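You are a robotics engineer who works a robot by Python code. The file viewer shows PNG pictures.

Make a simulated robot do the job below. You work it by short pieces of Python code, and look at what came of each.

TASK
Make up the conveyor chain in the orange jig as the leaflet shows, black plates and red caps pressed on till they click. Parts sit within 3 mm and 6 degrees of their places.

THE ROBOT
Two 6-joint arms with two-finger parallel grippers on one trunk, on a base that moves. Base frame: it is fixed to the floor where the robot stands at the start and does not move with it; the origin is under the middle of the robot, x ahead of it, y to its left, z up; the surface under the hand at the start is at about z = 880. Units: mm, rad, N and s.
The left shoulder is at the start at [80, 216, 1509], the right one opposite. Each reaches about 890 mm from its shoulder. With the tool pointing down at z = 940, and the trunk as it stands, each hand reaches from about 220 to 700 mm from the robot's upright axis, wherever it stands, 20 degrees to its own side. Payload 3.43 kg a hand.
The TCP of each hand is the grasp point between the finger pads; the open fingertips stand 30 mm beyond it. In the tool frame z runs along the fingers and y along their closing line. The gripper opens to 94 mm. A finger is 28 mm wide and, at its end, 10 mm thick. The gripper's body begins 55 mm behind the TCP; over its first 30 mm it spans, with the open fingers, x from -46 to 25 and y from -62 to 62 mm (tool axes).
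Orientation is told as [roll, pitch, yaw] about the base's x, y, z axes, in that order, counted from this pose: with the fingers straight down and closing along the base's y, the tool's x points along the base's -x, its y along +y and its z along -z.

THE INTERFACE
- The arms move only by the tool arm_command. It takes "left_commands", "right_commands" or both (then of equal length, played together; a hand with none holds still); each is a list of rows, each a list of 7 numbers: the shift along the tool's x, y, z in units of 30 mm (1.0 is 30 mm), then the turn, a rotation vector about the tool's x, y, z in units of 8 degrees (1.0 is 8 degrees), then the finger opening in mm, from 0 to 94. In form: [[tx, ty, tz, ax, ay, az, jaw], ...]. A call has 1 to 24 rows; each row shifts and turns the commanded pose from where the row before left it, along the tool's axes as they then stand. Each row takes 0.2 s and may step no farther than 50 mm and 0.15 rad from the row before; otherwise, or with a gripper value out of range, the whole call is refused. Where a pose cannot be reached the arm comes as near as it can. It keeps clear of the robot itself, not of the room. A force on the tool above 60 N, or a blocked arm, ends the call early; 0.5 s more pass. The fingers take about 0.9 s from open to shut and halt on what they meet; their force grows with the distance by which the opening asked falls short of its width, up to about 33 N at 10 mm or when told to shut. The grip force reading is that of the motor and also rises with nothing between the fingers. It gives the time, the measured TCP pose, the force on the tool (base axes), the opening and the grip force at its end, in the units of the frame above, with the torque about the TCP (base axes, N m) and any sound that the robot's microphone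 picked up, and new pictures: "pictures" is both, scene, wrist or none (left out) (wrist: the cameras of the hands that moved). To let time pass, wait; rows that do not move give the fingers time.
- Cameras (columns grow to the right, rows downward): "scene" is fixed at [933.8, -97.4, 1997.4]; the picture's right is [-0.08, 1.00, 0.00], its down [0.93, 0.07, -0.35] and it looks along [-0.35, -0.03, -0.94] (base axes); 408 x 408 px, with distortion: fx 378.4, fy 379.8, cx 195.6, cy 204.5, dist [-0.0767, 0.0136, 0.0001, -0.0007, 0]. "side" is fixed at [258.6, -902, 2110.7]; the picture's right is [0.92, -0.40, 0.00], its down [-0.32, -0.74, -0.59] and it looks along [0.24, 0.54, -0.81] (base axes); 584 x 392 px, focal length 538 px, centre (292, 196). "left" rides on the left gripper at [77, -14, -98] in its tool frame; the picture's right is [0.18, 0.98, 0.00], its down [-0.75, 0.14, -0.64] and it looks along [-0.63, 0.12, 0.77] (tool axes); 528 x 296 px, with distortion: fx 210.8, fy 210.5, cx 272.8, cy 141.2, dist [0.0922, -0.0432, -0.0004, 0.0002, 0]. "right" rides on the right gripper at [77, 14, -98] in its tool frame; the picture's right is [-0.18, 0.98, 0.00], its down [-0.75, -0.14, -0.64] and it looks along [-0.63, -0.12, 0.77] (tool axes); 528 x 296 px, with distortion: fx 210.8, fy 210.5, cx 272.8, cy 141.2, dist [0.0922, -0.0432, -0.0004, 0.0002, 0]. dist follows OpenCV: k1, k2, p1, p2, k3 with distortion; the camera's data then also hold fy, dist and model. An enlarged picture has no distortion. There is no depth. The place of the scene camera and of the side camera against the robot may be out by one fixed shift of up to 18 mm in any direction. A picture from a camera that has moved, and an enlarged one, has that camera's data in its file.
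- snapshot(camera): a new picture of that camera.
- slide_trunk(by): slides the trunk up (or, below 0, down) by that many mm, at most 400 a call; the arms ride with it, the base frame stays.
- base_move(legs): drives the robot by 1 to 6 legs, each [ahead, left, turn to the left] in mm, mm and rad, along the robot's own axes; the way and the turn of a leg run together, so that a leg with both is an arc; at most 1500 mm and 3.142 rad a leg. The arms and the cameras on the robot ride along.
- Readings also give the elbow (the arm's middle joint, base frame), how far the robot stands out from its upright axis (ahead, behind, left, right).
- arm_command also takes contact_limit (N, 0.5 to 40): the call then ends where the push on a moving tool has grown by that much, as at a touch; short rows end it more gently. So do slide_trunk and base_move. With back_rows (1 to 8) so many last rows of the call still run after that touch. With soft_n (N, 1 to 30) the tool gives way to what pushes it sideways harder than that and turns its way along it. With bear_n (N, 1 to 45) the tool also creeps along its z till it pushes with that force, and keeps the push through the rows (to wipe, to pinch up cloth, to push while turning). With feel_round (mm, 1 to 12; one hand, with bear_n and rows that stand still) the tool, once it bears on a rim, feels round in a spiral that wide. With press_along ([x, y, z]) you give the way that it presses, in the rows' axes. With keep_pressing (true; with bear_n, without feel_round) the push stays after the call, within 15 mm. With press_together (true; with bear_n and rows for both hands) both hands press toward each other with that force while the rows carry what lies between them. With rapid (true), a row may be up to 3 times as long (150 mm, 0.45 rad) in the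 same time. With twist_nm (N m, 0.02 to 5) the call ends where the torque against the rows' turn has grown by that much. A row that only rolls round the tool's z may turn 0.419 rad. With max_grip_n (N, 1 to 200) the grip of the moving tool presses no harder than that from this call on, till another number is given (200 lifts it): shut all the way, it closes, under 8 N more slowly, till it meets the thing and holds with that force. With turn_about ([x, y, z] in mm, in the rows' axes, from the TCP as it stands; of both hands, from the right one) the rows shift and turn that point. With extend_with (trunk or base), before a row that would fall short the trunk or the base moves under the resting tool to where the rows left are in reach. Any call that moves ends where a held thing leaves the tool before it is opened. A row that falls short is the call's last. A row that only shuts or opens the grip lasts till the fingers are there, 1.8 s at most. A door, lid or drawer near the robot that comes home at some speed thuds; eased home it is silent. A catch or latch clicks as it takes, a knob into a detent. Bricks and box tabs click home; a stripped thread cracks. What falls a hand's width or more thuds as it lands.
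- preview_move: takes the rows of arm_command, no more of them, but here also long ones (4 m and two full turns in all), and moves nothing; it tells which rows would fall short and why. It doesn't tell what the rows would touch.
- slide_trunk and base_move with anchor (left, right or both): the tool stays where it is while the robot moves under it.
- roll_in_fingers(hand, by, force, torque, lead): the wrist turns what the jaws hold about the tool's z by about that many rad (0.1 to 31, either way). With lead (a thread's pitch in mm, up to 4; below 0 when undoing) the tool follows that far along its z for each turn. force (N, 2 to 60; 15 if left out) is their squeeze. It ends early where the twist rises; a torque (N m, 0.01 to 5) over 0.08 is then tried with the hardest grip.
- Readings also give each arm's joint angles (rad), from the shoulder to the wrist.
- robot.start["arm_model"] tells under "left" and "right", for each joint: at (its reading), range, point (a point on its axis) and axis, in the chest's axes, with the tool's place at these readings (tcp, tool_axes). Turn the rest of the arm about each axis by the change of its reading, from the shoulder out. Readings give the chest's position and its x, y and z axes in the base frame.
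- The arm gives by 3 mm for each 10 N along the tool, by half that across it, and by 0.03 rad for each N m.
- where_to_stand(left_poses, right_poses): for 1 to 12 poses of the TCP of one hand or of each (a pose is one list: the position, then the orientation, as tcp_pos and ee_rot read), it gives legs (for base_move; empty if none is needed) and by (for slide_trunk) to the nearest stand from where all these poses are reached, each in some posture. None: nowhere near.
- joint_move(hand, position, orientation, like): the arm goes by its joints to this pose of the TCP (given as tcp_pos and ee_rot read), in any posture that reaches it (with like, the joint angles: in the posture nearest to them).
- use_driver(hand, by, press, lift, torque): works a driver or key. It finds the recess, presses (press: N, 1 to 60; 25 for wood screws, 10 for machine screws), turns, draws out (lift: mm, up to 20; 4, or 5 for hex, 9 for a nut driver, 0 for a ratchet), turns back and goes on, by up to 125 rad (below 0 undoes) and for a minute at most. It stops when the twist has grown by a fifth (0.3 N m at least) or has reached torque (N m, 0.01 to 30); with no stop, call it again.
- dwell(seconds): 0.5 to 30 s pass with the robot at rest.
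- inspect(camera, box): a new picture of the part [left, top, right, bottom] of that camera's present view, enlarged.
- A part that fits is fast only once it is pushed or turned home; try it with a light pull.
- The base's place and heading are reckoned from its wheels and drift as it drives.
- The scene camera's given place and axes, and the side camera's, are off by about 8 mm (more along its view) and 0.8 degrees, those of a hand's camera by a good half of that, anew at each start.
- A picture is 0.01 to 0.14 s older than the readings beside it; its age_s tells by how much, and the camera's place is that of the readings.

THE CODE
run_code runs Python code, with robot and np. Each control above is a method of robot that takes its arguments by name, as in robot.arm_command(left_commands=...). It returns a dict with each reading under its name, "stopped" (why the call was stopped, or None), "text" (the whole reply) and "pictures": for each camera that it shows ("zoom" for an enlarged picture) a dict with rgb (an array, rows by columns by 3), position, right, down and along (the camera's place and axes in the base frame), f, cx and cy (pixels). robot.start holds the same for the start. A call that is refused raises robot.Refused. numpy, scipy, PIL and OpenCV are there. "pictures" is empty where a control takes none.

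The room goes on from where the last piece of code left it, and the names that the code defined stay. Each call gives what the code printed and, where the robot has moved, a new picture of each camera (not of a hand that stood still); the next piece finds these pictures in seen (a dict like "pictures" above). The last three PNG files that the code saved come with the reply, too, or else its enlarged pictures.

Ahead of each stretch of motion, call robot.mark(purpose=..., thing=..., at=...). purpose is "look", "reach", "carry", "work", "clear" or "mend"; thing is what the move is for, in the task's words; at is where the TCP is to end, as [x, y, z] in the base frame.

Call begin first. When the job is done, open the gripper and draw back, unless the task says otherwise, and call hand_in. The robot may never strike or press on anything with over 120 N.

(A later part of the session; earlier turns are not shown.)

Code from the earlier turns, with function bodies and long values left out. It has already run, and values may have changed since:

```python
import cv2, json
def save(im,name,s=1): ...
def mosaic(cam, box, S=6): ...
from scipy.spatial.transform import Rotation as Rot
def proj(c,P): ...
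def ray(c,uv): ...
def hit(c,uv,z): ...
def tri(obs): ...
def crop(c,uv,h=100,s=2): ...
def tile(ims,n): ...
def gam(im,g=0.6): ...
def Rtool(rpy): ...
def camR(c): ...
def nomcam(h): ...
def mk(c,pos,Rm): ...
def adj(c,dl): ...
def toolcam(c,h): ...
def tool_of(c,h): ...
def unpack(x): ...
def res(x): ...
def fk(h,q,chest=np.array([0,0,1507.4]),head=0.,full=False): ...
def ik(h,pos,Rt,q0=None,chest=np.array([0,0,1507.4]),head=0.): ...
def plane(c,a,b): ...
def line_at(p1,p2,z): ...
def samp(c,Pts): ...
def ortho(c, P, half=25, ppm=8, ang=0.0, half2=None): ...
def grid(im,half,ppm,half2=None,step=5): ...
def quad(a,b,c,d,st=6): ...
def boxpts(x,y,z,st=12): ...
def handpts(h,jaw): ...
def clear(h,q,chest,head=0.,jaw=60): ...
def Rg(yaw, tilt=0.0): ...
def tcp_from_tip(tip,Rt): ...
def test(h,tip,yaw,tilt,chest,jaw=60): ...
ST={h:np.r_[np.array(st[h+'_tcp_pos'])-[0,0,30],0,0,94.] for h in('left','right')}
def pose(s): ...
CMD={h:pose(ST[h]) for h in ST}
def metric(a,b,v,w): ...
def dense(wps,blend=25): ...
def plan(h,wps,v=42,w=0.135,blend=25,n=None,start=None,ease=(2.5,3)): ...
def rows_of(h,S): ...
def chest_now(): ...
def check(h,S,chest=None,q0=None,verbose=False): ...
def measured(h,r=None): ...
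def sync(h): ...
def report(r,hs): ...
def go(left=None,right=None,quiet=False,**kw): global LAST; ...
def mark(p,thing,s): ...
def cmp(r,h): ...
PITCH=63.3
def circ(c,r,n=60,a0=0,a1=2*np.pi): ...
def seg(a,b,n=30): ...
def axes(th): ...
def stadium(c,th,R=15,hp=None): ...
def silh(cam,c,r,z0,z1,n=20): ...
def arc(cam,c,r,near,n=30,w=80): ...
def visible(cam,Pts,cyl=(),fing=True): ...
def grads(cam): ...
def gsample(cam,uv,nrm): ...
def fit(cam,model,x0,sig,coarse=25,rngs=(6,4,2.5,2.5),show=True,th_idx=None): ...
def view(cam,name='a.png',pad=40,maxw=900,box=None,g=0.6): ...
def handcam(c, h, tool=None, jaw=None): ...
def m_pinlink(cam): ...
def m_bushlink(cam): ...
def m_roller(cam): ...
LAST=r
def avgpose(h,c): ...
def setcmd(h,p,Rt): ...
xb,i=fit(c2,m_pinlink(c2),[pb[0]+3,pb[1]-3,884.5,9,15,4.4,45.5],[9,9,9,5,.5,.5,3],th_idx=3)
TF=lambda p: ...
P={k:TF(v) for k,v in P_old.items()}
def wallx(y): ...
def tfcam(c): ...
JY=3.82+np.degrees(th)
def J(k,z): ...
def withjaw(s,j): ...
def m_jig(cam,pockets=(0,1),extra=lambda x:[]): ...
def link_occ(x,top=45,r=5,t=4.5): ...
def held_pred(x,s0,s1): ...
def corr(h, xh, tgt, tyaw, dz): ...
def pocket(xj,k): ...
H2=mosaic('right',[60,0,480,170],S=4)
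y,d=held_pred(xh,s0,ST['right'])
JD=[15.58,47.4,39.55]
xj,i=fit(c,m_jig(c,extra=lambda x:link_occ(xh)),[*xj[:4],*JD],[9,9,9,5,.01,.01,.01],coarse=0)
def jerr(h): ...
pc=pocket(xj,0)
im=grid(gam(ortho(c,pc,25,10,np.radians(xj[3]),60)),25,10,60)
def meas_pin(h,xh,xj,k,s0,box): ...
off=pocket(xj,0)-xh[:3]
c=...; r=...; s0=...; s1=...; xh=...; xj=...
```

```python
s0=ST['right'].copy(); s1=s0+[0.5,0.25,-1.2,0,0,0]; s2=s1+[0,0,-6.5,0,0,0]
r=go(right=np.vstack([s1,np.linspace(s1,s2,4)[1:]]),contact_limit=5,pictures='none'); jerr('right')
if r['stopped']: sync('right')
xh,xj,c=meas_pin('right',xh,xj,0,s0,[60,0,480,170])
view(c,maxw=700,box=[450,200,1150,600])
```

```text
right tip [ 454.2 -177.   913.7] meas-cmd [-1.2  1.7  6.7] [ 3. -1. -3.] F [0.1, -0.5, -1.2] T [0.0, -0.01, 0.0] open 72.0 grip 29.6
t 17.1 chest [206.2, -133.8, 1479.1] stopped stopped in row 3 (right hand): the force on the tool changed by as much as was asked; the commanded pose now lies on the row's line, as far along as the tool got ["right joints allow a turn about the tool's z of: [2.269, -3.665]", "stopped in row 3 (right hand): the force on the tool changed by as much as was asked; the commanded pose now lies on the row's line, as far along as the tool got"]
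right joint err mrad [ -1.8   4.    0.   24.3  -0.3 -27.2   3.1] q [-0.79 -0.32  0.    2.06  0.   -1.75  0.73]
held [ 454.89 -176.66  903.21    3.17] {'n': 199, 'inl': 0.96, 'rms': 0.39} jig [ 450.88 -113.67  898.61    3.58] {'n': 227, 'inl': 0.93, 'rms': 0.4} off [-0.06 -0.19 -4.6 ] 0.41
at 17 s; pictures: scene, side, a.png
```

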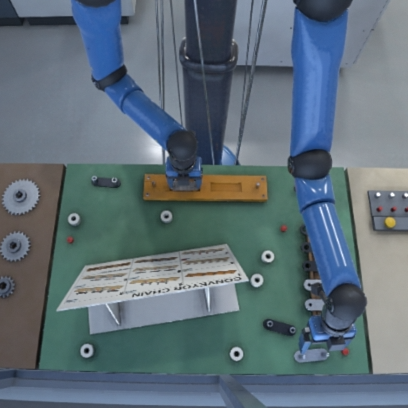

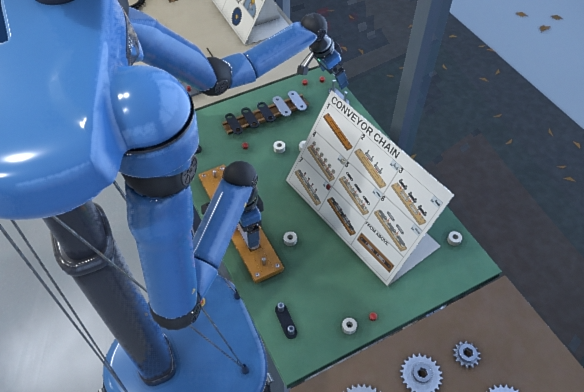

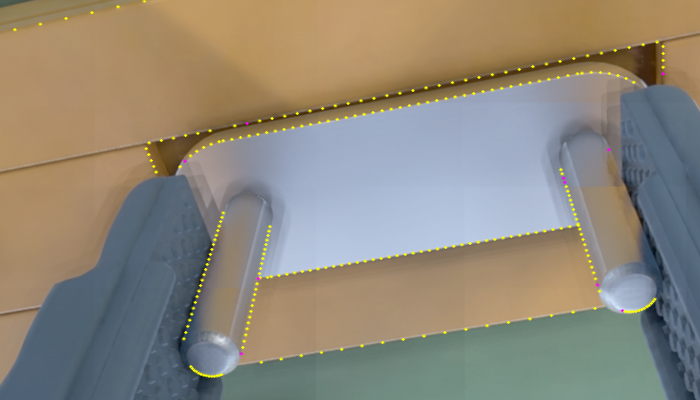

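```python
Z6=mosaic('right',[200,50,350,130],S=6); cz=handcam(Z6,'right',CMD['right'])
pc=pocket(xj,0)
im=grid(gam(ortho(cz,pc-axes(xj[3])[1]*12,8,16,np.radians(xj[3]),52),0.5),8,16,52,2)
save(im,'a.png')
print(robot.dwell(seconds=0.5)['right_wrist_force'] if False else LAST['text'])
```

```text
time: 17.1
left_tcp_pos: [886.2, 202.4, 1003.0]
left_ee_rot: [-0.001, -0.383, 0.152]
left_wrist_force: [0.1, 0.3, -0.2]
left_torque: [0.05, 0.01, 0.0]
left_opening: 88.2
left_gripper_force: 0.2
left_joint angles: [0.208, 0.532, 0.0, 1.185, 0.021, -1.333, -0.054]
left_elbow: [497.7, 126.0, 1185.0]
right_tcp_pos: [454.2, -177.1, 943.7]
right_ee_rot: [0.003, -0.001, 0.055]
right_wrist_force: [0.1, -0.5, -1.2]
right_torque: [0.0, -0.01, 0.0]
right_opening: 72.0
right_gripper_force: 29.6
right_joint angles: [-0.792, -0.314, 0.0, 2.087, 0.0, -1.772, 0.733]
right_elbow: [229.9, -405.0, 1122.0]
right joints allow a turn about the tool's z of: [2.269, -3.665]
trunk travel left (down, up): [-810.0, 30.0]
robot x, y, heading: [205.1, -132.5, -0.002]
stands out: [712.0, 388.0, 398.0, 380.0]
chest position: [206.2, -133.8, 1479.1]
chest axes: [[1.0, -0.0023, -0.0005], [0.0023, 1.0, -0.0001], [0.0005, 0.0001, 1.0]]
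stopped in row 3 (right hand): the force on the tool changed by as much as was asked; the commanded pose now lies on the row's line, as far along as the tool got
at 17 s; pictures: a.png
```

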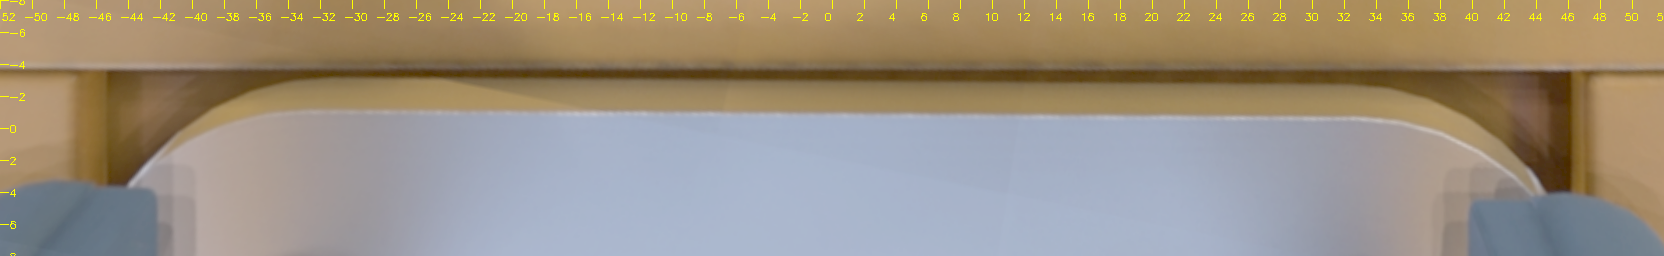

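```python
def syncz(h,bias=0.):
    p,Rt=measured(h); ST[h][2]=(p+30*Rt[:,2])[2]-bias; CMD[h]=pose(ST[h])
CMD['right']=pose(ST['right'])
s0=ST['right'].copy(); s1=s0+[-0.25,-0.1,0,0.5,0,0]
mark('work','seat the grey pin link in its pocket',s1-[0,0,5,0,0,0])
r=go(right=[s1,s1,s1,s1,s1],bear_n=6,pictures='none')
syncz('right')
xh,xj,c=meas_pin('right',xh,xj,0,s0,[60,0,480,170])
view(c,maxw=700,box=[450,200,1150,600])
```

```text
right tip [ 454.9 -175.9  913.7] meas-cmd [ 0.9  0.9 -0. ] [ 9.  1. -2.] F [-0.1, -1.6, 4.7] T [0.23, 0.07, 0.01] open 72.0 grip 29.6
t 18.3 chest [205.1, -133.8, 1479.0] stopped None ["right joints allow a turn about the tool's z of: [2.269, -3.665]"]
held [ 454.63 -176.73  903.16    3.93] {'n': 198, 'inl': 0.94, 'rms': 0.31} jig [ 450.49 -115.07  898.85    4.  ] {'n': 219, 'inl': 0.9, 'rms': 0.55} off [ 0.28 -1.49 -4.31] 0.07
at 18 s; pictures: scene, side, a.png
```

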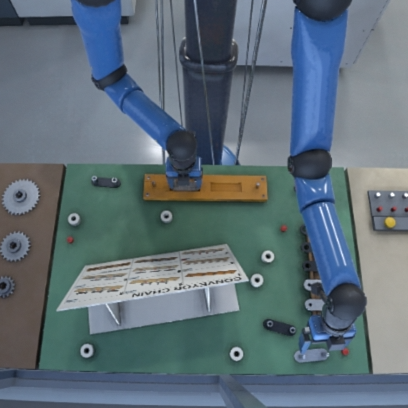

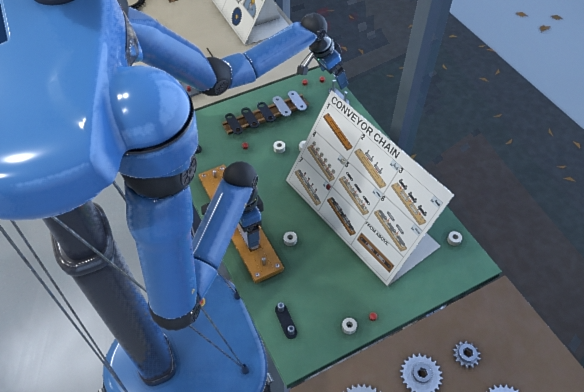

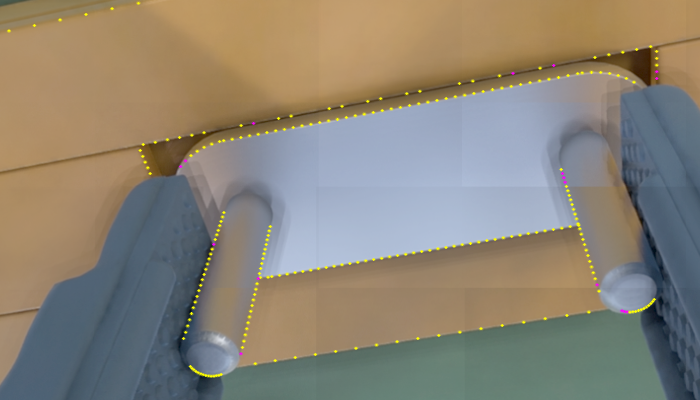

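```python
s0=ST['right'].copy(); s1=s0+[0.1,-1.5,0,0,0,0]
r=go(right=[(s0+s1)/2,s1,s1,s1,s1,s1],bear_n=4,pictures='none')
syncz('right')
xh,xj,c=meas_pin('right',xh,xj,0,s0,[60,0,480,170])
view(c,maxw=700,box=[450,200,1150,600])
```

```text
right tip [ 453.7 -177.6  909.6] meas-cmd [-0.5  0.9 -4.1] [ 4. -2. -3.] F [-0.6, 1.0, -0.8] T [-0.02, 0.0, -0.05] open 72.0 grip 29.1
t 19.9 chest [205.6, -134.8, 1479.4] stopped None ["right joints allow a turn about the tool's z of: [2.269, -3.665]"]
held [ 454.77 -178.24  899.11    3.92] {'n': 198, 'inl': 0.94, 'rms': 0.33} jig [ 450.72 -114.39  899.09    3.93] {'n': 250, 'inl': 0.73, 'rms': 0.38} off [ 0.29  0.7  -0.02] 0.01
at 20 s; pictures: scene, right, side, a.png
```

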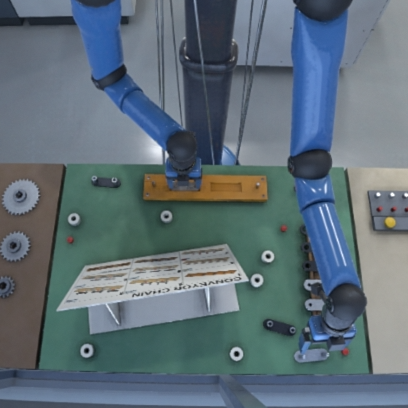

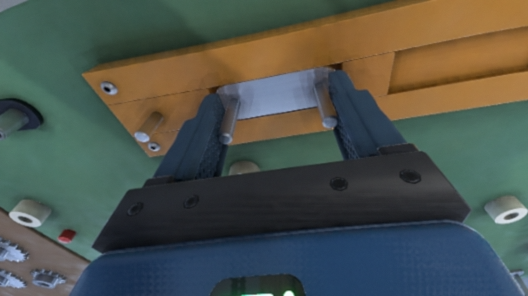

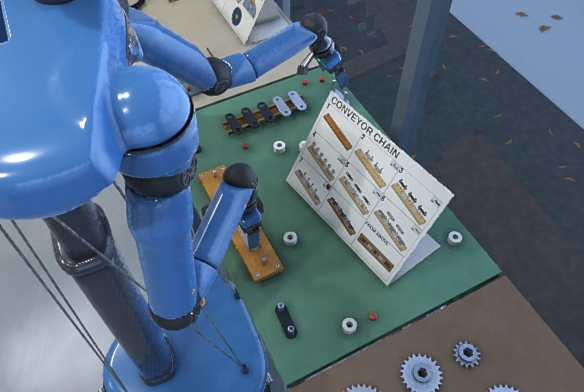

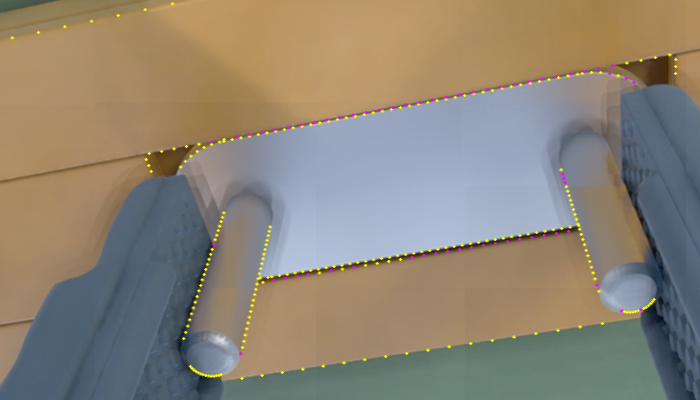

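```python
s=ST['right']+[0.1,0.4,-0.8,0,0,0]
mark('clear','let go of the grey pin link',s)
r=go(right=[s,withjaw(s,86)],pictures='none')
ba=(P['bushA1']+P['bushA2'])/2
hr=np.r_[ba[:2],935,-0.8,0,92]
SR=plan('right',[np.r_[s[:2],965,s[3],0,86],np.r_[hr[:2],965,hr[3:]],hr],blend=14)
u,v=axes(xb[3]); g=np.r_[xb[:2]+6*v[:2],896.5,xb[3],22,88]
SL=plan('left',[np.r_[g[:2],940,g[3:]],g],v=25,blend=15,n=len(SR))
check('right',SR); check('left',SL)
print(robot.preview_move(left_commands=rows_of('left',SL),right_commands=rows_of('right',SR))['text'])
mark('reach','second grey pin link (left hand), black bush link (right hand)',g)
r=go(left=SL,right=SR,pictures='wrist'); jerr('left')
G2=mosaic('left',[150,0,420,160],S=4)
c=handcam(G2,'left',CMD['left']); x,i=fit(c,m_pinlink(c),xb,[9,9,9,5,.1,.1,3],th_idx=3); print(x,i,xb)
R3=mosaic('right',[130,0,400,160],S=4)
c2=handcam(R3,'right',CMD['right']); xba,i=fit(c2,m_bushlink(c2),[*ba[:2],884.5,-.8,14.95,7.45,24.1,4.87],[9,9,9,5,.2,.2,2,.2],th_idx=3); print(xba,i)
save(tile([view(c,None,maxw=600),view(c2,None,maxw=600)],2),'a.png')
```

```text
right tip [ 454.  -177.5  909.4] meas-cmd [-0.3  0.6  0.6] [ 4. -2. -3.] F [0.2, 0.6, 0.8] T [0.01, 0.0, 0.05] open 85.9 grip 0.0
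t 20.8 chest [205.3, -134.7, 1479.4] stopped None ["right joints allow a turn about the tool's z of: [2.269, -3.665]"]
right 10 rows {'leaf': (181, 0), 'wall': (474, 0), 'low': (131, 0), 'tip': (46, 0), 'wire': (58, 0), '-err': (0, 9), 'pitch': (9, 2), 'elbow': (20, 5)}
left 10 rows {'leaf': (138, 9), 'wall': (19, 6), 'low': (87, 9), 'tip': (12, 9), 'wire': (524, 0), '-err': (0, 9), 'pitch': (69, 0), 'elbow': (60, 9)}
right hand would fall short: row 8, 9, 10 (row 8: the arm would meet the robot's body; short by 4.0 mm and 0.0 rad; no clear posture reaches the last pose from here; it does with the base -71.0 mm ahead and 71.0 to the left; it does with the tool turned by [-0.262, 0.0, 0.0] rad about the base axes; with extend_with the robot looks for a place from which the rows are in reach)
left tip [924.3 207.8 908.6] meas-cmd [-0.1  0.2 12.1] [-1.  1.  0.] F [-1.3, -0.4, -1.3] T [-0.02, 0.03, 0.0] open 88.2 grip 0.0
right tip [ 454.7 -408.   970.2] meas-cmd [-0.9 19.9 35.2] [ 1. -1. 10.] F [-1.1, 0.4, 0.1] T [0.01, 0.03, -0.01] open 92.1 grip 0.0
t 23.1 chest [204.7, -133.8, 1479.0] stopped None ["right hand out of reach, approached as far as the arm can: row 8 (row 8: the arm would meet the robot's body; short by 4.0 mm and 0.0 rad)", "left joints allow a turn about the tool's z of: [2.967, -2.967]", "right joints allow a turn about the tool's z of: [3.316, -2.618]"]
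left joint err mrad [  0.4 -34.3   0.  107.7  -0.1 -71.4   0.9] q [ 0.2   0.72  0.    0.6   0.02 -0.93 -0.06]
[914.31 206.05 884.51   8.79  15.01   4.27  43.72] {'n': 254, 'inl': 0.28, 'rms': 0.44} [918.46 206.7  885.21   8.68  15.     4.42  44.05]
[ 449.19 -431.96  883.57    2.2    14.94    7.6    24.26    4.86] {'n': 259, 'inl': 0.18, 'rms': 0.6}
at 23 s; pictures: scene, right, left, side, a.png
```

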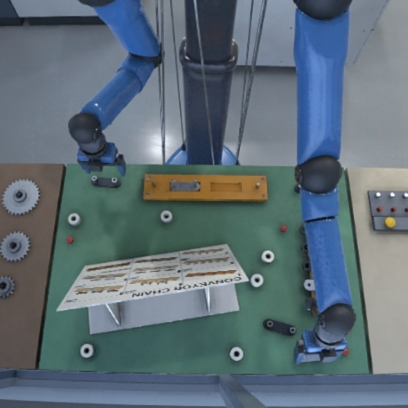

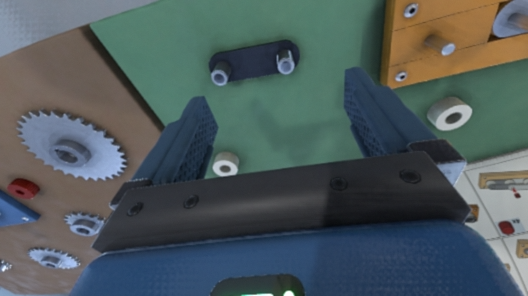

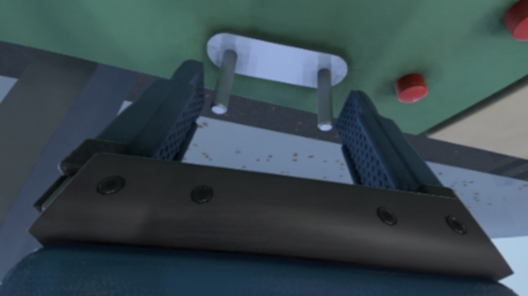

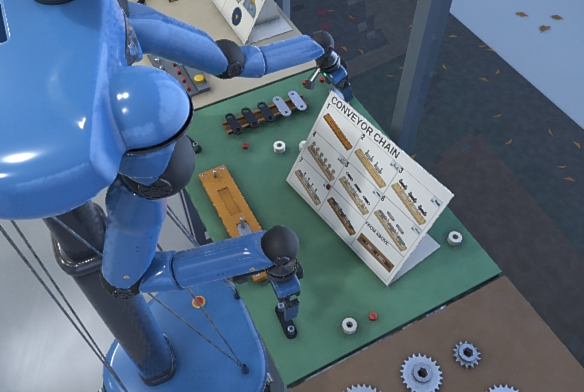

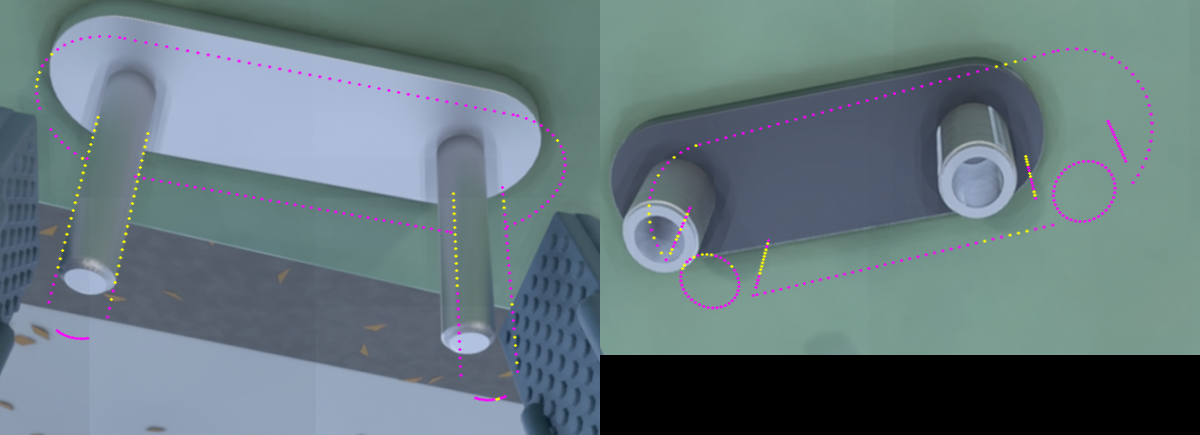

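```python
_go=go
def go(left=None,right=None,preview=True,**kw):
    if preview:
        Ss={h:np.atleast_2d(np.array(S,float)) for h,S in (('left',left),('right',right)) if S is not None}
        n=max(len(S) for S in Ss.values()); Ss={h:np.vstack([S]+[S[-1:]]*(n-len(S))) for h,S in Ss.items()}
        if n>24: Ss={h:S[np.linspace(0,n-1,24).round().astype(int)] for h,S in Ss.items()}
        t=robot.preview_move(**{h+'_commands':rows_of(h,S) for h,S in Ss.items()})['text']
        if 'fall short' in t: raise RuntimeError(t)
    r=_go(left=left,right=right,**kw)
    if 'out of reach' in r['text']: raise RuntimeError(r['text'])
    return r
print(SL[7],SR[7])
ST['left']=SL[7].copy(); CMD['left']=pose(ST['left'])
p,Rt=avgpose('right',R3); ST['right']=SR[7].copy(); setcmd('right',p,Rt); CMD['right']=pose(ST['right']); print(ST['right'])
avgpose('left',G2); print(CMD['left'][0])
c=handcam(G2,'left',CMD['left']); x,i=fit(c,m_pinlink(c),xb,[9,9,9,5,.1,.1,3],th_idx=3); print(x,i,xb)
c2=handcam(R3,'right',CMD['right']); xba,i=fit(c2,m_bushlink(c2),[*ba[:2],884.5,-.8,14.95,7.45,24.1,4.87],[9,9,9,5,.2,.2,2,.2],th_idx=3); print(xba,i)
u,v=axes(x[3]); g=np.r_[x[:2]+6*v[:2],896.5,x[3],22,88]
hv=np.r_[J(3.5,925)[:2]+[-2.5+6,-0.5],925,JY,22,63]
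S=plan('left',[np.r_[g[0]-10,g[1],945,g[3:5],63],[780,190,975,5,22,63],[560,60,965,JY,22,63],np.r_[hv[:2],960,hv[3:]],hv],blend=40,start=withjaw(g,63)); check('left',S)
print(robot.preview_move(left_commands=rows_of('left',np.vstack([g,S])))['text'])
save(tile([view(c,None,maxw=400),view(c2,None,maxw=400)],2),'a.png')
```

```text
[924.39 207.61 907.36   8.68  22.    88.  ] [ 455.52 -412.92  965.     -0.52    0.     91.64]
right [ 455.91 -407.44  998.76] [ 454.7 -408.  1000.2] [ 0.87 -0.28  2.44]
[ 455.34 -407.68  969.48   -0.16    0.     91.64]
left [912.61 207.41 935.18] [913.2 206.1 936.4] [ 1.48 -2.96 -2.26]
[913.28 205.91 935.17]
[919.35 205.92 883.81   8.71  14.95   4.44  43.94] {'n': 255, 'inl': 0.94, 'rms': 0.31} [918.46 206.7  885.21   8.68  15.     4.42  44.05]
[ 454.58 -428.6   883.4    -0.89   15.43    7.5    26.69    4.91] {'n': 262, 'inl': 0.92, 'rms': 0.27}
left 17 rows {'leaf': (89, 9), 'wall': (22, 0), 'low': (102, 0), 'tip': (28, 0), 'wire': (25, 16), '-err': (0, 16), 'pitch': (46, 14), 'elbow': (23, 13)}
every row is in reach
at 23 s; pictures: scene, side, a.png
```

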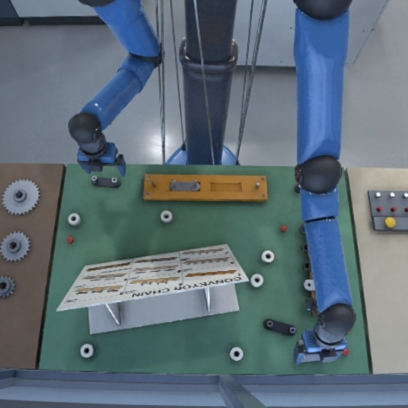

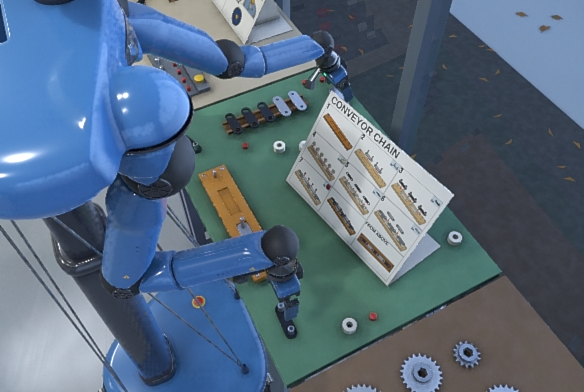

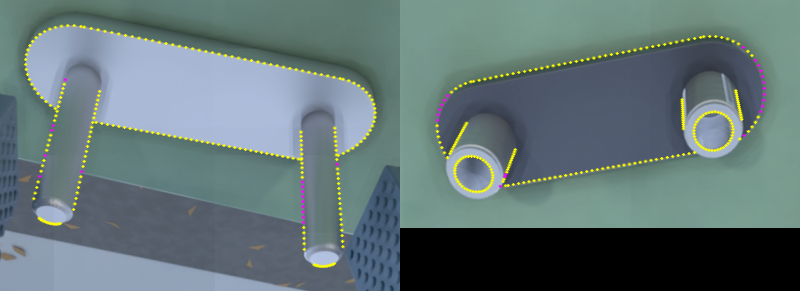

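```python
mark('reach','second grey pin link',g)
r=go(left=np.vstack([plan('left',[g],n=2),withjaw(g,63),withjaw(g,63)]),pictures='none')
assert 70<r['left_opening']<74
G2=mosaic('left',[150,0,420,160],S=4)
c=handcam(G2,'left',CMD['left']); xg,i=fit(c,m_pinlink(c),x,[9,9,9,5,.1,.1,3],coarse=10); print(xg,i); sg=ST['left'].copy()
JC=np.array([451.0,-114.7,898.8]); JY=3.65
hv=corr('left',xg,J(3.5,0),JY,0); hv[2]=sg[2]+(JC[2]+11-xg[2])
S=plan('left',[np.r_[g[0]-10,g[1],945,g[3:5],63],[780,190,975,5,22,63],[560,60,965,JY,22,63],np.r_[hv[:2],955,hv[3:]],hv],blend=30); check('left',S)
mark('carry','grey pin link into the left pocket',hv)
r=go(left=S,pictures='none'); jerr('left')
xh=xg; xj=np.r_[JC,JY,JD]
Hm=mosaic('left',[40,0,500,170],S=4)
c=handcam(Hm,'left',CMD['left']); y,d=held_pred(xg,sg,ST['left']); y[3]+=d
xh,i=fit(c,m_pinlink(c),y,[9,9,9,5,.1,.1,3],coarse=8); print('held',xh,i,y)
xj,i=fit(c,m_jig(c,pockets=(1,),extra=lambda x:link_occ(xh)+link_occ([*J(1.5,JC[2]),JY])),xj,[9,9,9,5,.01,.01,.01]); print('jig',xj,i,pocket(xj,1)-xh[:3])
x1,i=fit(c,m_pinlink(c),[*J(1.5,JC[2]),JY,14.96,4.44,44],[9,9,9,5,.1,.1,3]); print('link A',x1,i,x1[:3]-pocket(xj,0))
view(c,maxw=1400)
```

```text
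left tip [926.1 207.6 896.1] meas-cmd [ 0.8  0.8 -0.4] [-1.  1. -0.] F [0.7, 0.2, -0.3] T [0.02, 0.01, 0.03] open 71.9 grip 29.2
t 24.9 chest [205.2, -133.8, 1479.0] stopped None ["left joints allow a turn about the tool's z of: [2.967, -2.967]"]
[918.3  205.61 884.71   8.74  14.96   4.44  43.9 ] {'n': 188, 'inl': 0.93, 'rms': 0.31}
left 17 rows {'leaf': (90, 9), 'wall': (22, 0), 'low': (102, 0), 'tip': (28, 0), 'wire': (26, 16), '-err': (0, 16), 'pitch': (47, 6), 'elbow': (24, 13)}
left tip [451.1 -50.  922.9] meas-cmd [-3.   0.9  1.3] [-2. -4.  0.] F [0.4, 0.1, -0.8] T [0.04, 0.0, -0.04] open 71.9 grip 29.7
t 28.7 chest [204.8, -133.8, 1479.0] stopped None ["left joints allow a turn about the tool's z of: [4.014, -1.745]"]
left joint err mrad [-12.   -7.9   0.    9.6  -1.8  -2.1  11.5] q [-1.04 -0.55  0.    2.2  -0.34 -1.48  1.11]
held [447.14 -51.48 909.65   3.65  14.96   4.44  43.92] {'n': 188, 'inl': 0.99, 'rms': 0.27} [446.97 -51.53 909.8    3.65  14.96   4.44  43.9 ]
jig [ 453.73 -115.46  898.38    3.49   15.58   47.4    39.55] {'n': 146, 'inl': 0.97, 'rms': 0.45} [  2.74  -0.8  -11.27]
link A [ 458.04 -179.11  897.49    3.61   14.96    4.45   43.93] {'n': 135, 'inl': 0.95, 'rms': 0.32} [ 0.46 -0.47 -0.9 ]
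at 29 s; pictures: scene, left, side, a.png
```

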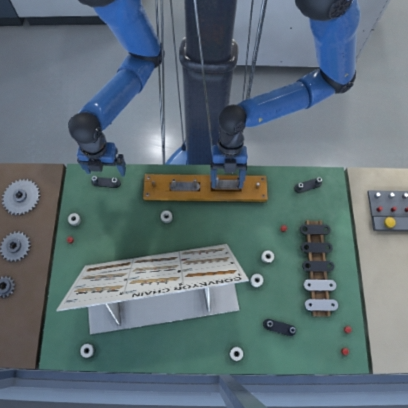

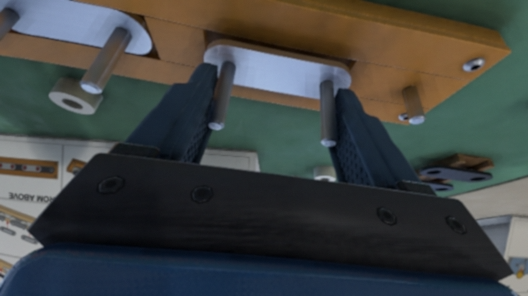

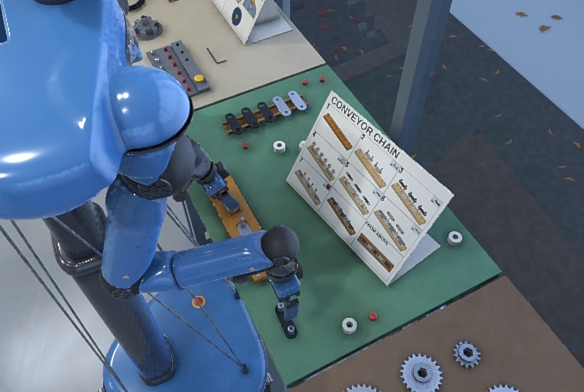

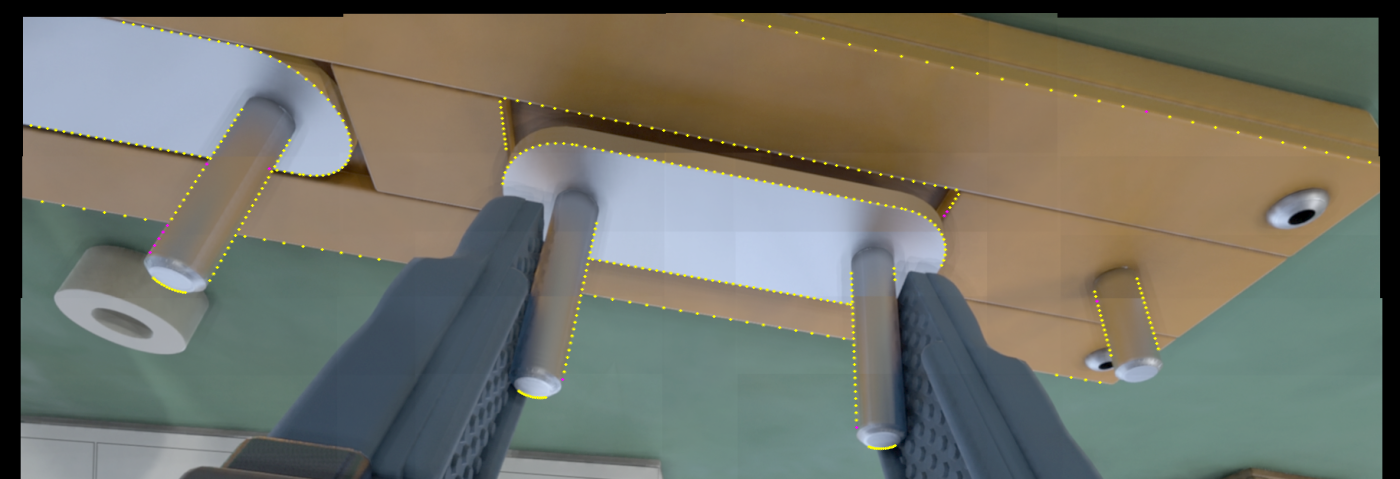

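```python
def meas_pin(h,xh,xj,k,s0,box):
    Hm=mosaic(h,box,S=4)
    c=handcam(Hm,h,CMD[h]); y,d=held_pred(xh,s0,ST[h]); y[3]+=d
    xh,i1=fit(c,m_pinlink(c),y,[9,9,9,5,.1,.1,3],coarse=6)
    xj,i2=fit(c,m_jig(c,pockets=(1,),extra=lambda x:link_occ(xh)+link_occ([*J(1.5,JC[2]),JY])),[*xj[:4],*JD],[9,9,9,5,.01,.01,.01],coarse=16)
    print('held',xh[:4],i1,'jig',xj[:4],i2,'off',pocket(xj,k)-xh[:3],round(xj[3]-xh[3],2)); return xh,xj,c
s0=ST['left'].copy(); s1=corr('left',xh,pocket(xj,1),xj[3],3.5)
r=go(left=plan('left',[s1],n=2),pictures='none'); jerr('left')
xh,xj,c=meas_pin('left',xh,xj,1,s0,[40,0,500,170])
view(c,maxw=800,box=[550,50,1350,550])
```

```text
left tip [455.6 -51.  918. ] meas-cmd [-1.2  0.8 -0.1] [-4.  1.  1.] F [0.4, 0.2, -2.0] T [0.0, 0.04, -0.01] open 71.9 grip 29.6
t 29.6 chest [205.0, -133.7, 1479.0] stopped None ["left joints allow a turn about the tool's z of: [4.014, -1.92]"]
left joint err mrad [-7.3 -4.9  0.   4.6 -1.9 -0.3 12.1] q [-1.03 -0.55  0.    2.19 -0.34 -1.46  1.09]
held [449.87 -52.29 906.16   3.48] {'n': 188, 'inl': 0.99, 'rms': 0.25} jig [ 452.71 -115.03  899.31    3.28] {'n': 147, 'inl': 0.97, 'rms': 0.48} off [-0.79  0.46 -6.85] -0.19
at 30 s; pictures: scene, left, side, a.png
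```

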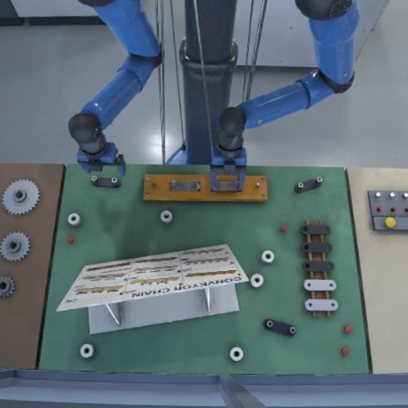

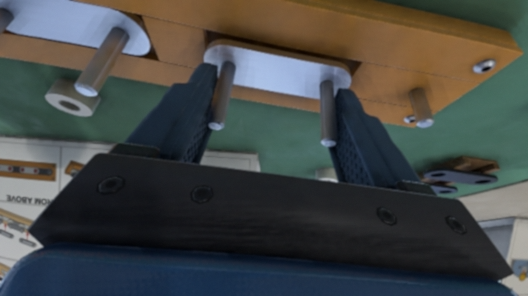

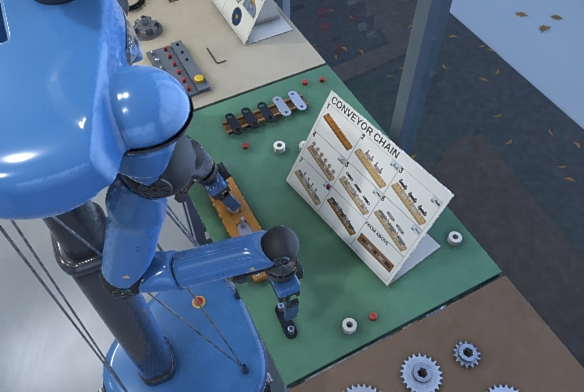

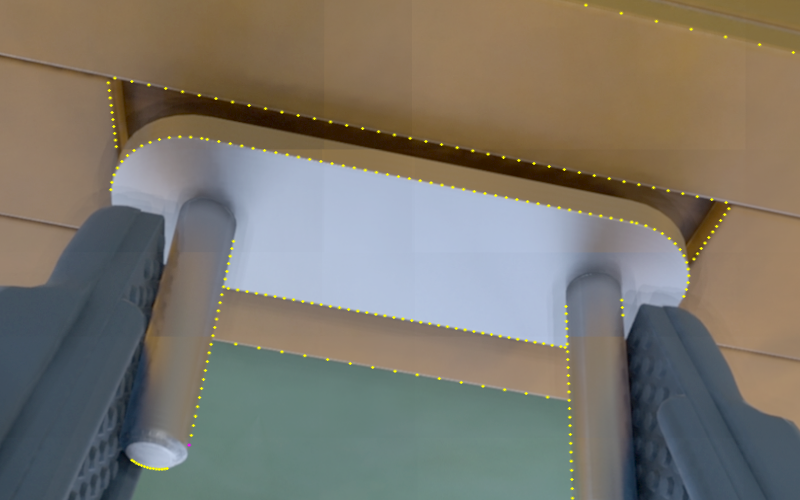

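```python
def downdir(h): return [float(v) for v in CMD[h][1].T@np.array([0,0,-1.])]
s0=ST['left'].copy(); s1=s0+[-1.0,0.4,-1.0,-0.2,0,0]; s2=s1+[0,0,-7.0,0,0,0]
r=go(left=np.vstack([s1,np.linspace(s1,s2,5)[1:]]),contact_limit=4,pictures='none'); jerr('left')
if r['stopped']: syncz('left')
xh,xj,c=meas_pin('left',xh,xj,1,s0,[40,0,500,170])
view(c,maxw=800,box=[550,50,1350,550])
```

```text
left tip [454.7 -51.1 911.9] meas-cmd [-1.1  0.3  1.8] [-1. -0. -1.] F [-1.0, 1.2, 0.0] T [0.04, 0.0, 0.03] open 71.9 grip 28.9
t 30.8 chest [205.0, -133.8, 1479.0] stopped None ["left joints allow a turn about the tool's z of: [4.014, -1.745]"]
left joint err mrad [-4.5 -2.7  0.   5.6 -1.  -2.2  1.9] q [-1.03 -0.55  0.    2.17 -0.34 -1.44  1.1 ]
held [448.84 -51.87 898.19   3.3 ] {'n': 188, 'inl': 0.98, 'rms': 0.25} jig [ 452.44 -114.83  898.4     3.66] {'n': 176, 'inl': 0.89, 'rms': 0.53} off [-0.45  0.21  0.2 ] 0.36
at 31 s; pictures: scene, left, side, a.png
```

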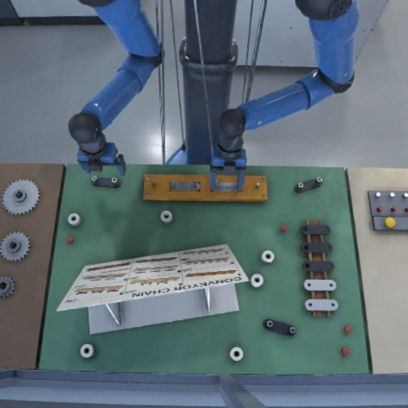

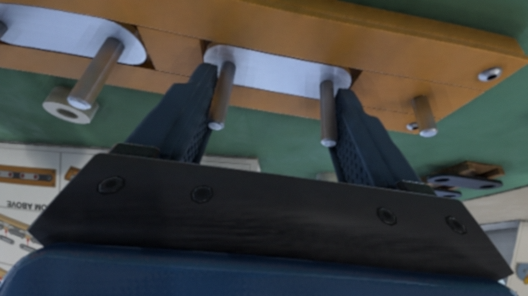

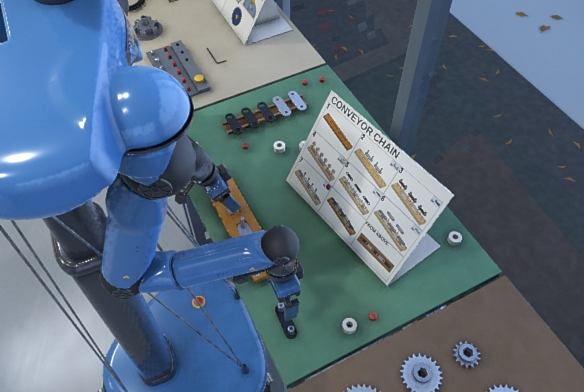

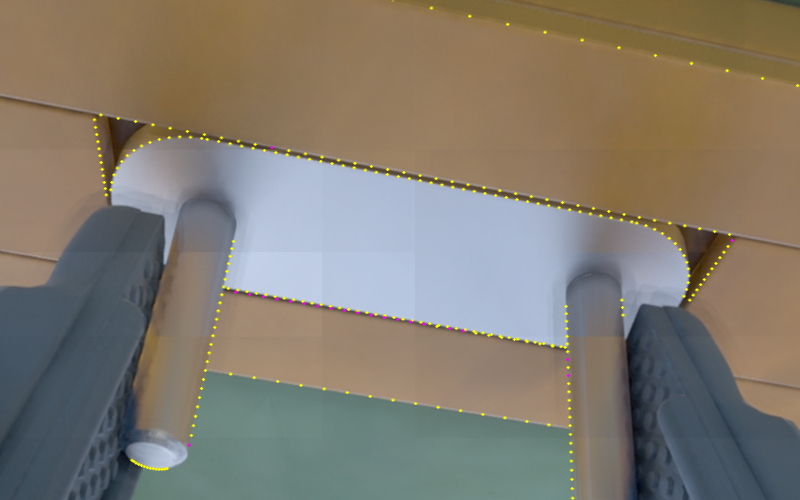

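```python
def stadium_sil(cam,c,th,R=15,t=4.6):
    # outline: bottom edge on the side that faces the camera, top edge elsewhere
    out=[]
    for Pt,Tg in stadium(c,th,R):
        cc=np.asarray(c,float); u,v=axes(th); s=np.clip((Pt-cc)@u,-PITCH/2,PITCH/2); n=Pt-cc-s[:,None]*u
        face=((cam['position']-Pt)[:,:2]*n[:,:2]).sum(1)/R
        Q=Pt.copy(); Q[:,2]-=t*np.clip(face/4+.5,0,1); out.append((Q,Tg))
    return out
def m_bushlink(cam):
    def m(x):
        c=np.array(x[:3]); u,v=axes(x[3]); cv=stadium_sil(cam,c,x[3],x[4],x[8]); cyl=[]
        for s in(1,-1):
            p=c+s*u*PITCH/2; cv+=silh(cam,p,x[5],c[2]+2,c[2]+x[6]-3,15); cv+=[circ(p+[0,0,x[6]],x[7],60)]
            cyl.append((p[0],p[1],x[5]-.6,c[2],c[2]+x[6]-.6))
        return cv,cyl
    return m
s=withjaw(ST['left'],86)
mark('clear','let go of the grey pin link',s)
r=go(left=[s],pictures='none')
bc=(P['bushC1']+P['bushC2'])/2
hl=np.r_[bc[:2],925,-11.8,0,92]
S=plan('left',[np.r_[s[:2],965,s[3:]],[600,70,975,0,12,92],np.r_[hl[0]-25,hl[1],960,hl[3:]],hl],blend=25); check('left',S)
mark('reach','far black bush link',hl)
r=go(left=S,pictures='none'); jerr('left')
Hm=mosaic('left',[150,0,420,160],S=4); c=handcam(Hm,'left',CMD['left'])
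BD=[14.96,7.45,24.6,4.88,4.6]
x,i=fit(c,m_bushlink(c),[*bc[:2],884.3,-11.8,*BD],[9,9,9,5,.05,.2,2,.2,1],th_idx=3); print(x,i)
c2=handcam(R3,'right',CMD['right']); xba,i=fit(c2,m_bushlink(c2),[*ba[:2],884.5,-.8,*BD],[9,9,9,5,.05,.2,2,.2,1],th_idx=3); print(xba,i)
view(c,maxw=700)
```

```text
left tip [454.9 -51.3 911.6] meas-cmd [-1.   0.2  1.5] [-3. -4. -4.] F [-0.9, 0.1, 0.3] T [-0.03, -0.01, -0.02] open 86.0 grip 0.1
t 31.6 chest [205.0, -133.9, 1479.0] stopped None ["left joints allow a turn about the tool's z of: [4.014, -1.745]"]
left 15 rows {'leaf': (45, 10), 'wall': (55, 14), 'low': (116, 0), 'tip': (41, 0), 'wire': (27, 0), '-err': (0, 14), 'pitch': (19, 9), 'elbow': (22, 2)}
left tip [850.1 116.6 925.6] meas-cmd [-0.3 -1.7  0.6] [-0. -1. -1.] F [-0.7, 0.1, 0.2] T [0.0, 0.0, -0.02] open 89.9 grip 0.1
t 35.1 chest [205.0, -133.9, 1479.0] stopped None ["left joints allow a turn about the tool's z of: [2.618, -3.142]"]
left joint err mrad [-2.1 -0.6  0.   8.5  3.  -5.6  3.8] q [ 0.07  0.66  0.    0.85 -0.   -1.51 -0.27]
[850.37 121.25 884.63 -11.59  14.96   7.5   23.87   4.88   4.5 ] {'n': 299, 'inl': 0.9, 'rms': 0.29}
[ 454.58 -428.61  884.61   -0.9    14.96    7.5    25.44    4.92    3.19] {'n': 302, 'inl': 0.98, 'rms': 0.28}
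at 35 s; pictures: scene, left, side, a.png
```

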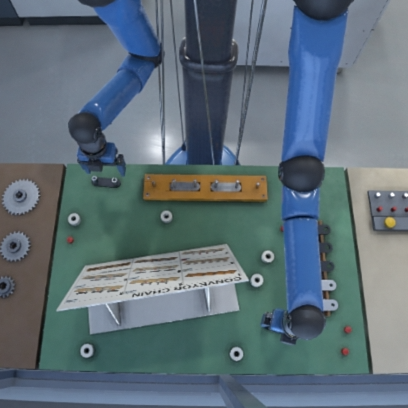

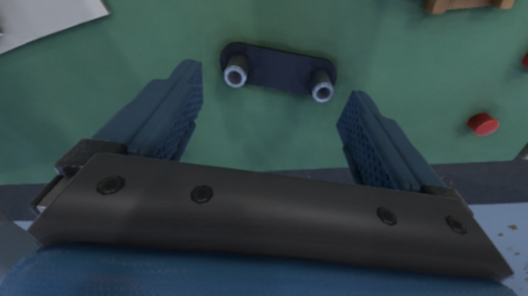

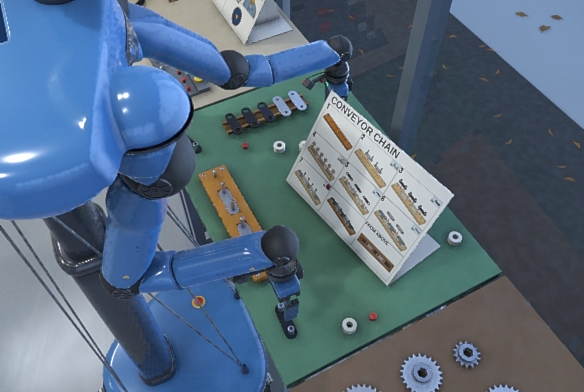

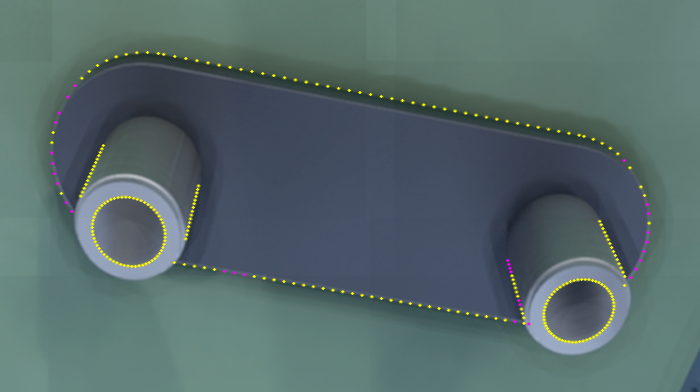

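```python
_plan=plan
def plan(h,wps,**kw):
    S=_plan(h,wps,**kw); st_=kw.get('start'); js=np.array([(ST[h] if st_ is None else st_)[5]]+[w[5] for w in wps],float)
    S[:,5]=js[np.abs(S[:,5][:,None]-js[None]).argmin(1)]; return S
BD=[14.96,7.5,24.1,4.88,4.6]
g=np.r_[x[:2],889.5,x[3],0,92]
mark('reach','far black bush link',g)
r=go(left=np.vstack([plan('left',[np.r_[g[:2],913,g[3:]],g],v=18,blend=6),withjaw(g,69),withjaw(g,69)]),pictures='none')
assert 76<r['left_opening']<80
Hm=mosaic('left',[150,0,420,160],S=4); c=handcam(Hm,'left',CMD['left'])
xg,i=fit(c,m_bushlink(c),np.r_[x[:4],BD],[9,9,9,5,.05,.2,2,.2,.3],coarse=12); print(xg,i); sg=ST['left'].copy()
hv=corr('left',xg,J(2.5,0)+[1,0,0],JY,0); hv[2]=sg[2]+(JC[2]+44+7+4.6-xg[2])
S=plan('left',[np.r_[g[0]-5,g[1],945,g[3:5],69],[760,125,965,-8,0,69],[600,70,975,0,0,69],np.r_[hv[:2],974,hv[3:]],hv],blend=30); check('left',S)
mark('carry','black bush link onto the two middle pins',hv)
r=go(left=S,pictures='none'); jerr('left')
Hm=mosaic('left',[20,0,520,180],S=4); save(gam(Hm['rgb']),'a.png',0.7)
```

```text
left tip [851.4 121.7 889.5] meas-cmd [0.9 0.5 0. ] [-3. -3. -5.] F [-0.5, -0.7, 0.2] T [0.05, -0.01, 0.03] open 77.8 grip 28.4
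t 37.2 chest [205.2, -133.9, 1479.0] stopped None ["left joints allow a turn about the tool's z of: [2.618, -3.142]"]
[851.32 120.9  885.04 -11.39  14.96   7.51  23.96   4.92   4.34] {'n': 254, 'inl': 0.91, 'rms': 0.26}
left 15 rows {'leaf': (53, 5), 'wall': (57, 0), 'low': (112, 0), 'tip': (27, 0), 'wire': (54, 14), '-err': (0, 14), 'pitch': (2, 8), 'elbow': (34, 11)}
left tip [ 451.3 -115.1  957.7] meas-cmd [ 0.3 -0.5 -1.2] [ 1.  1. -0.] F [-0.5, -0.4, -1.7] T [-0.02, 0.0, 0.01] open 77.8 grip 28.3
t 40.6 chest [205.0, -133.8, 1479.0] stopped None ["left joints allow a turn about the tool's z of: [3.84, -1.92]"]
left joint err mrad [-0.1  2.2  0.   1.2  1.8 -5.2  0.4] q [-0.87 -0.25  0.    2.17  0.   -1.92  0.93]
at 41 s; pictures: scene, left, side, a.png
```

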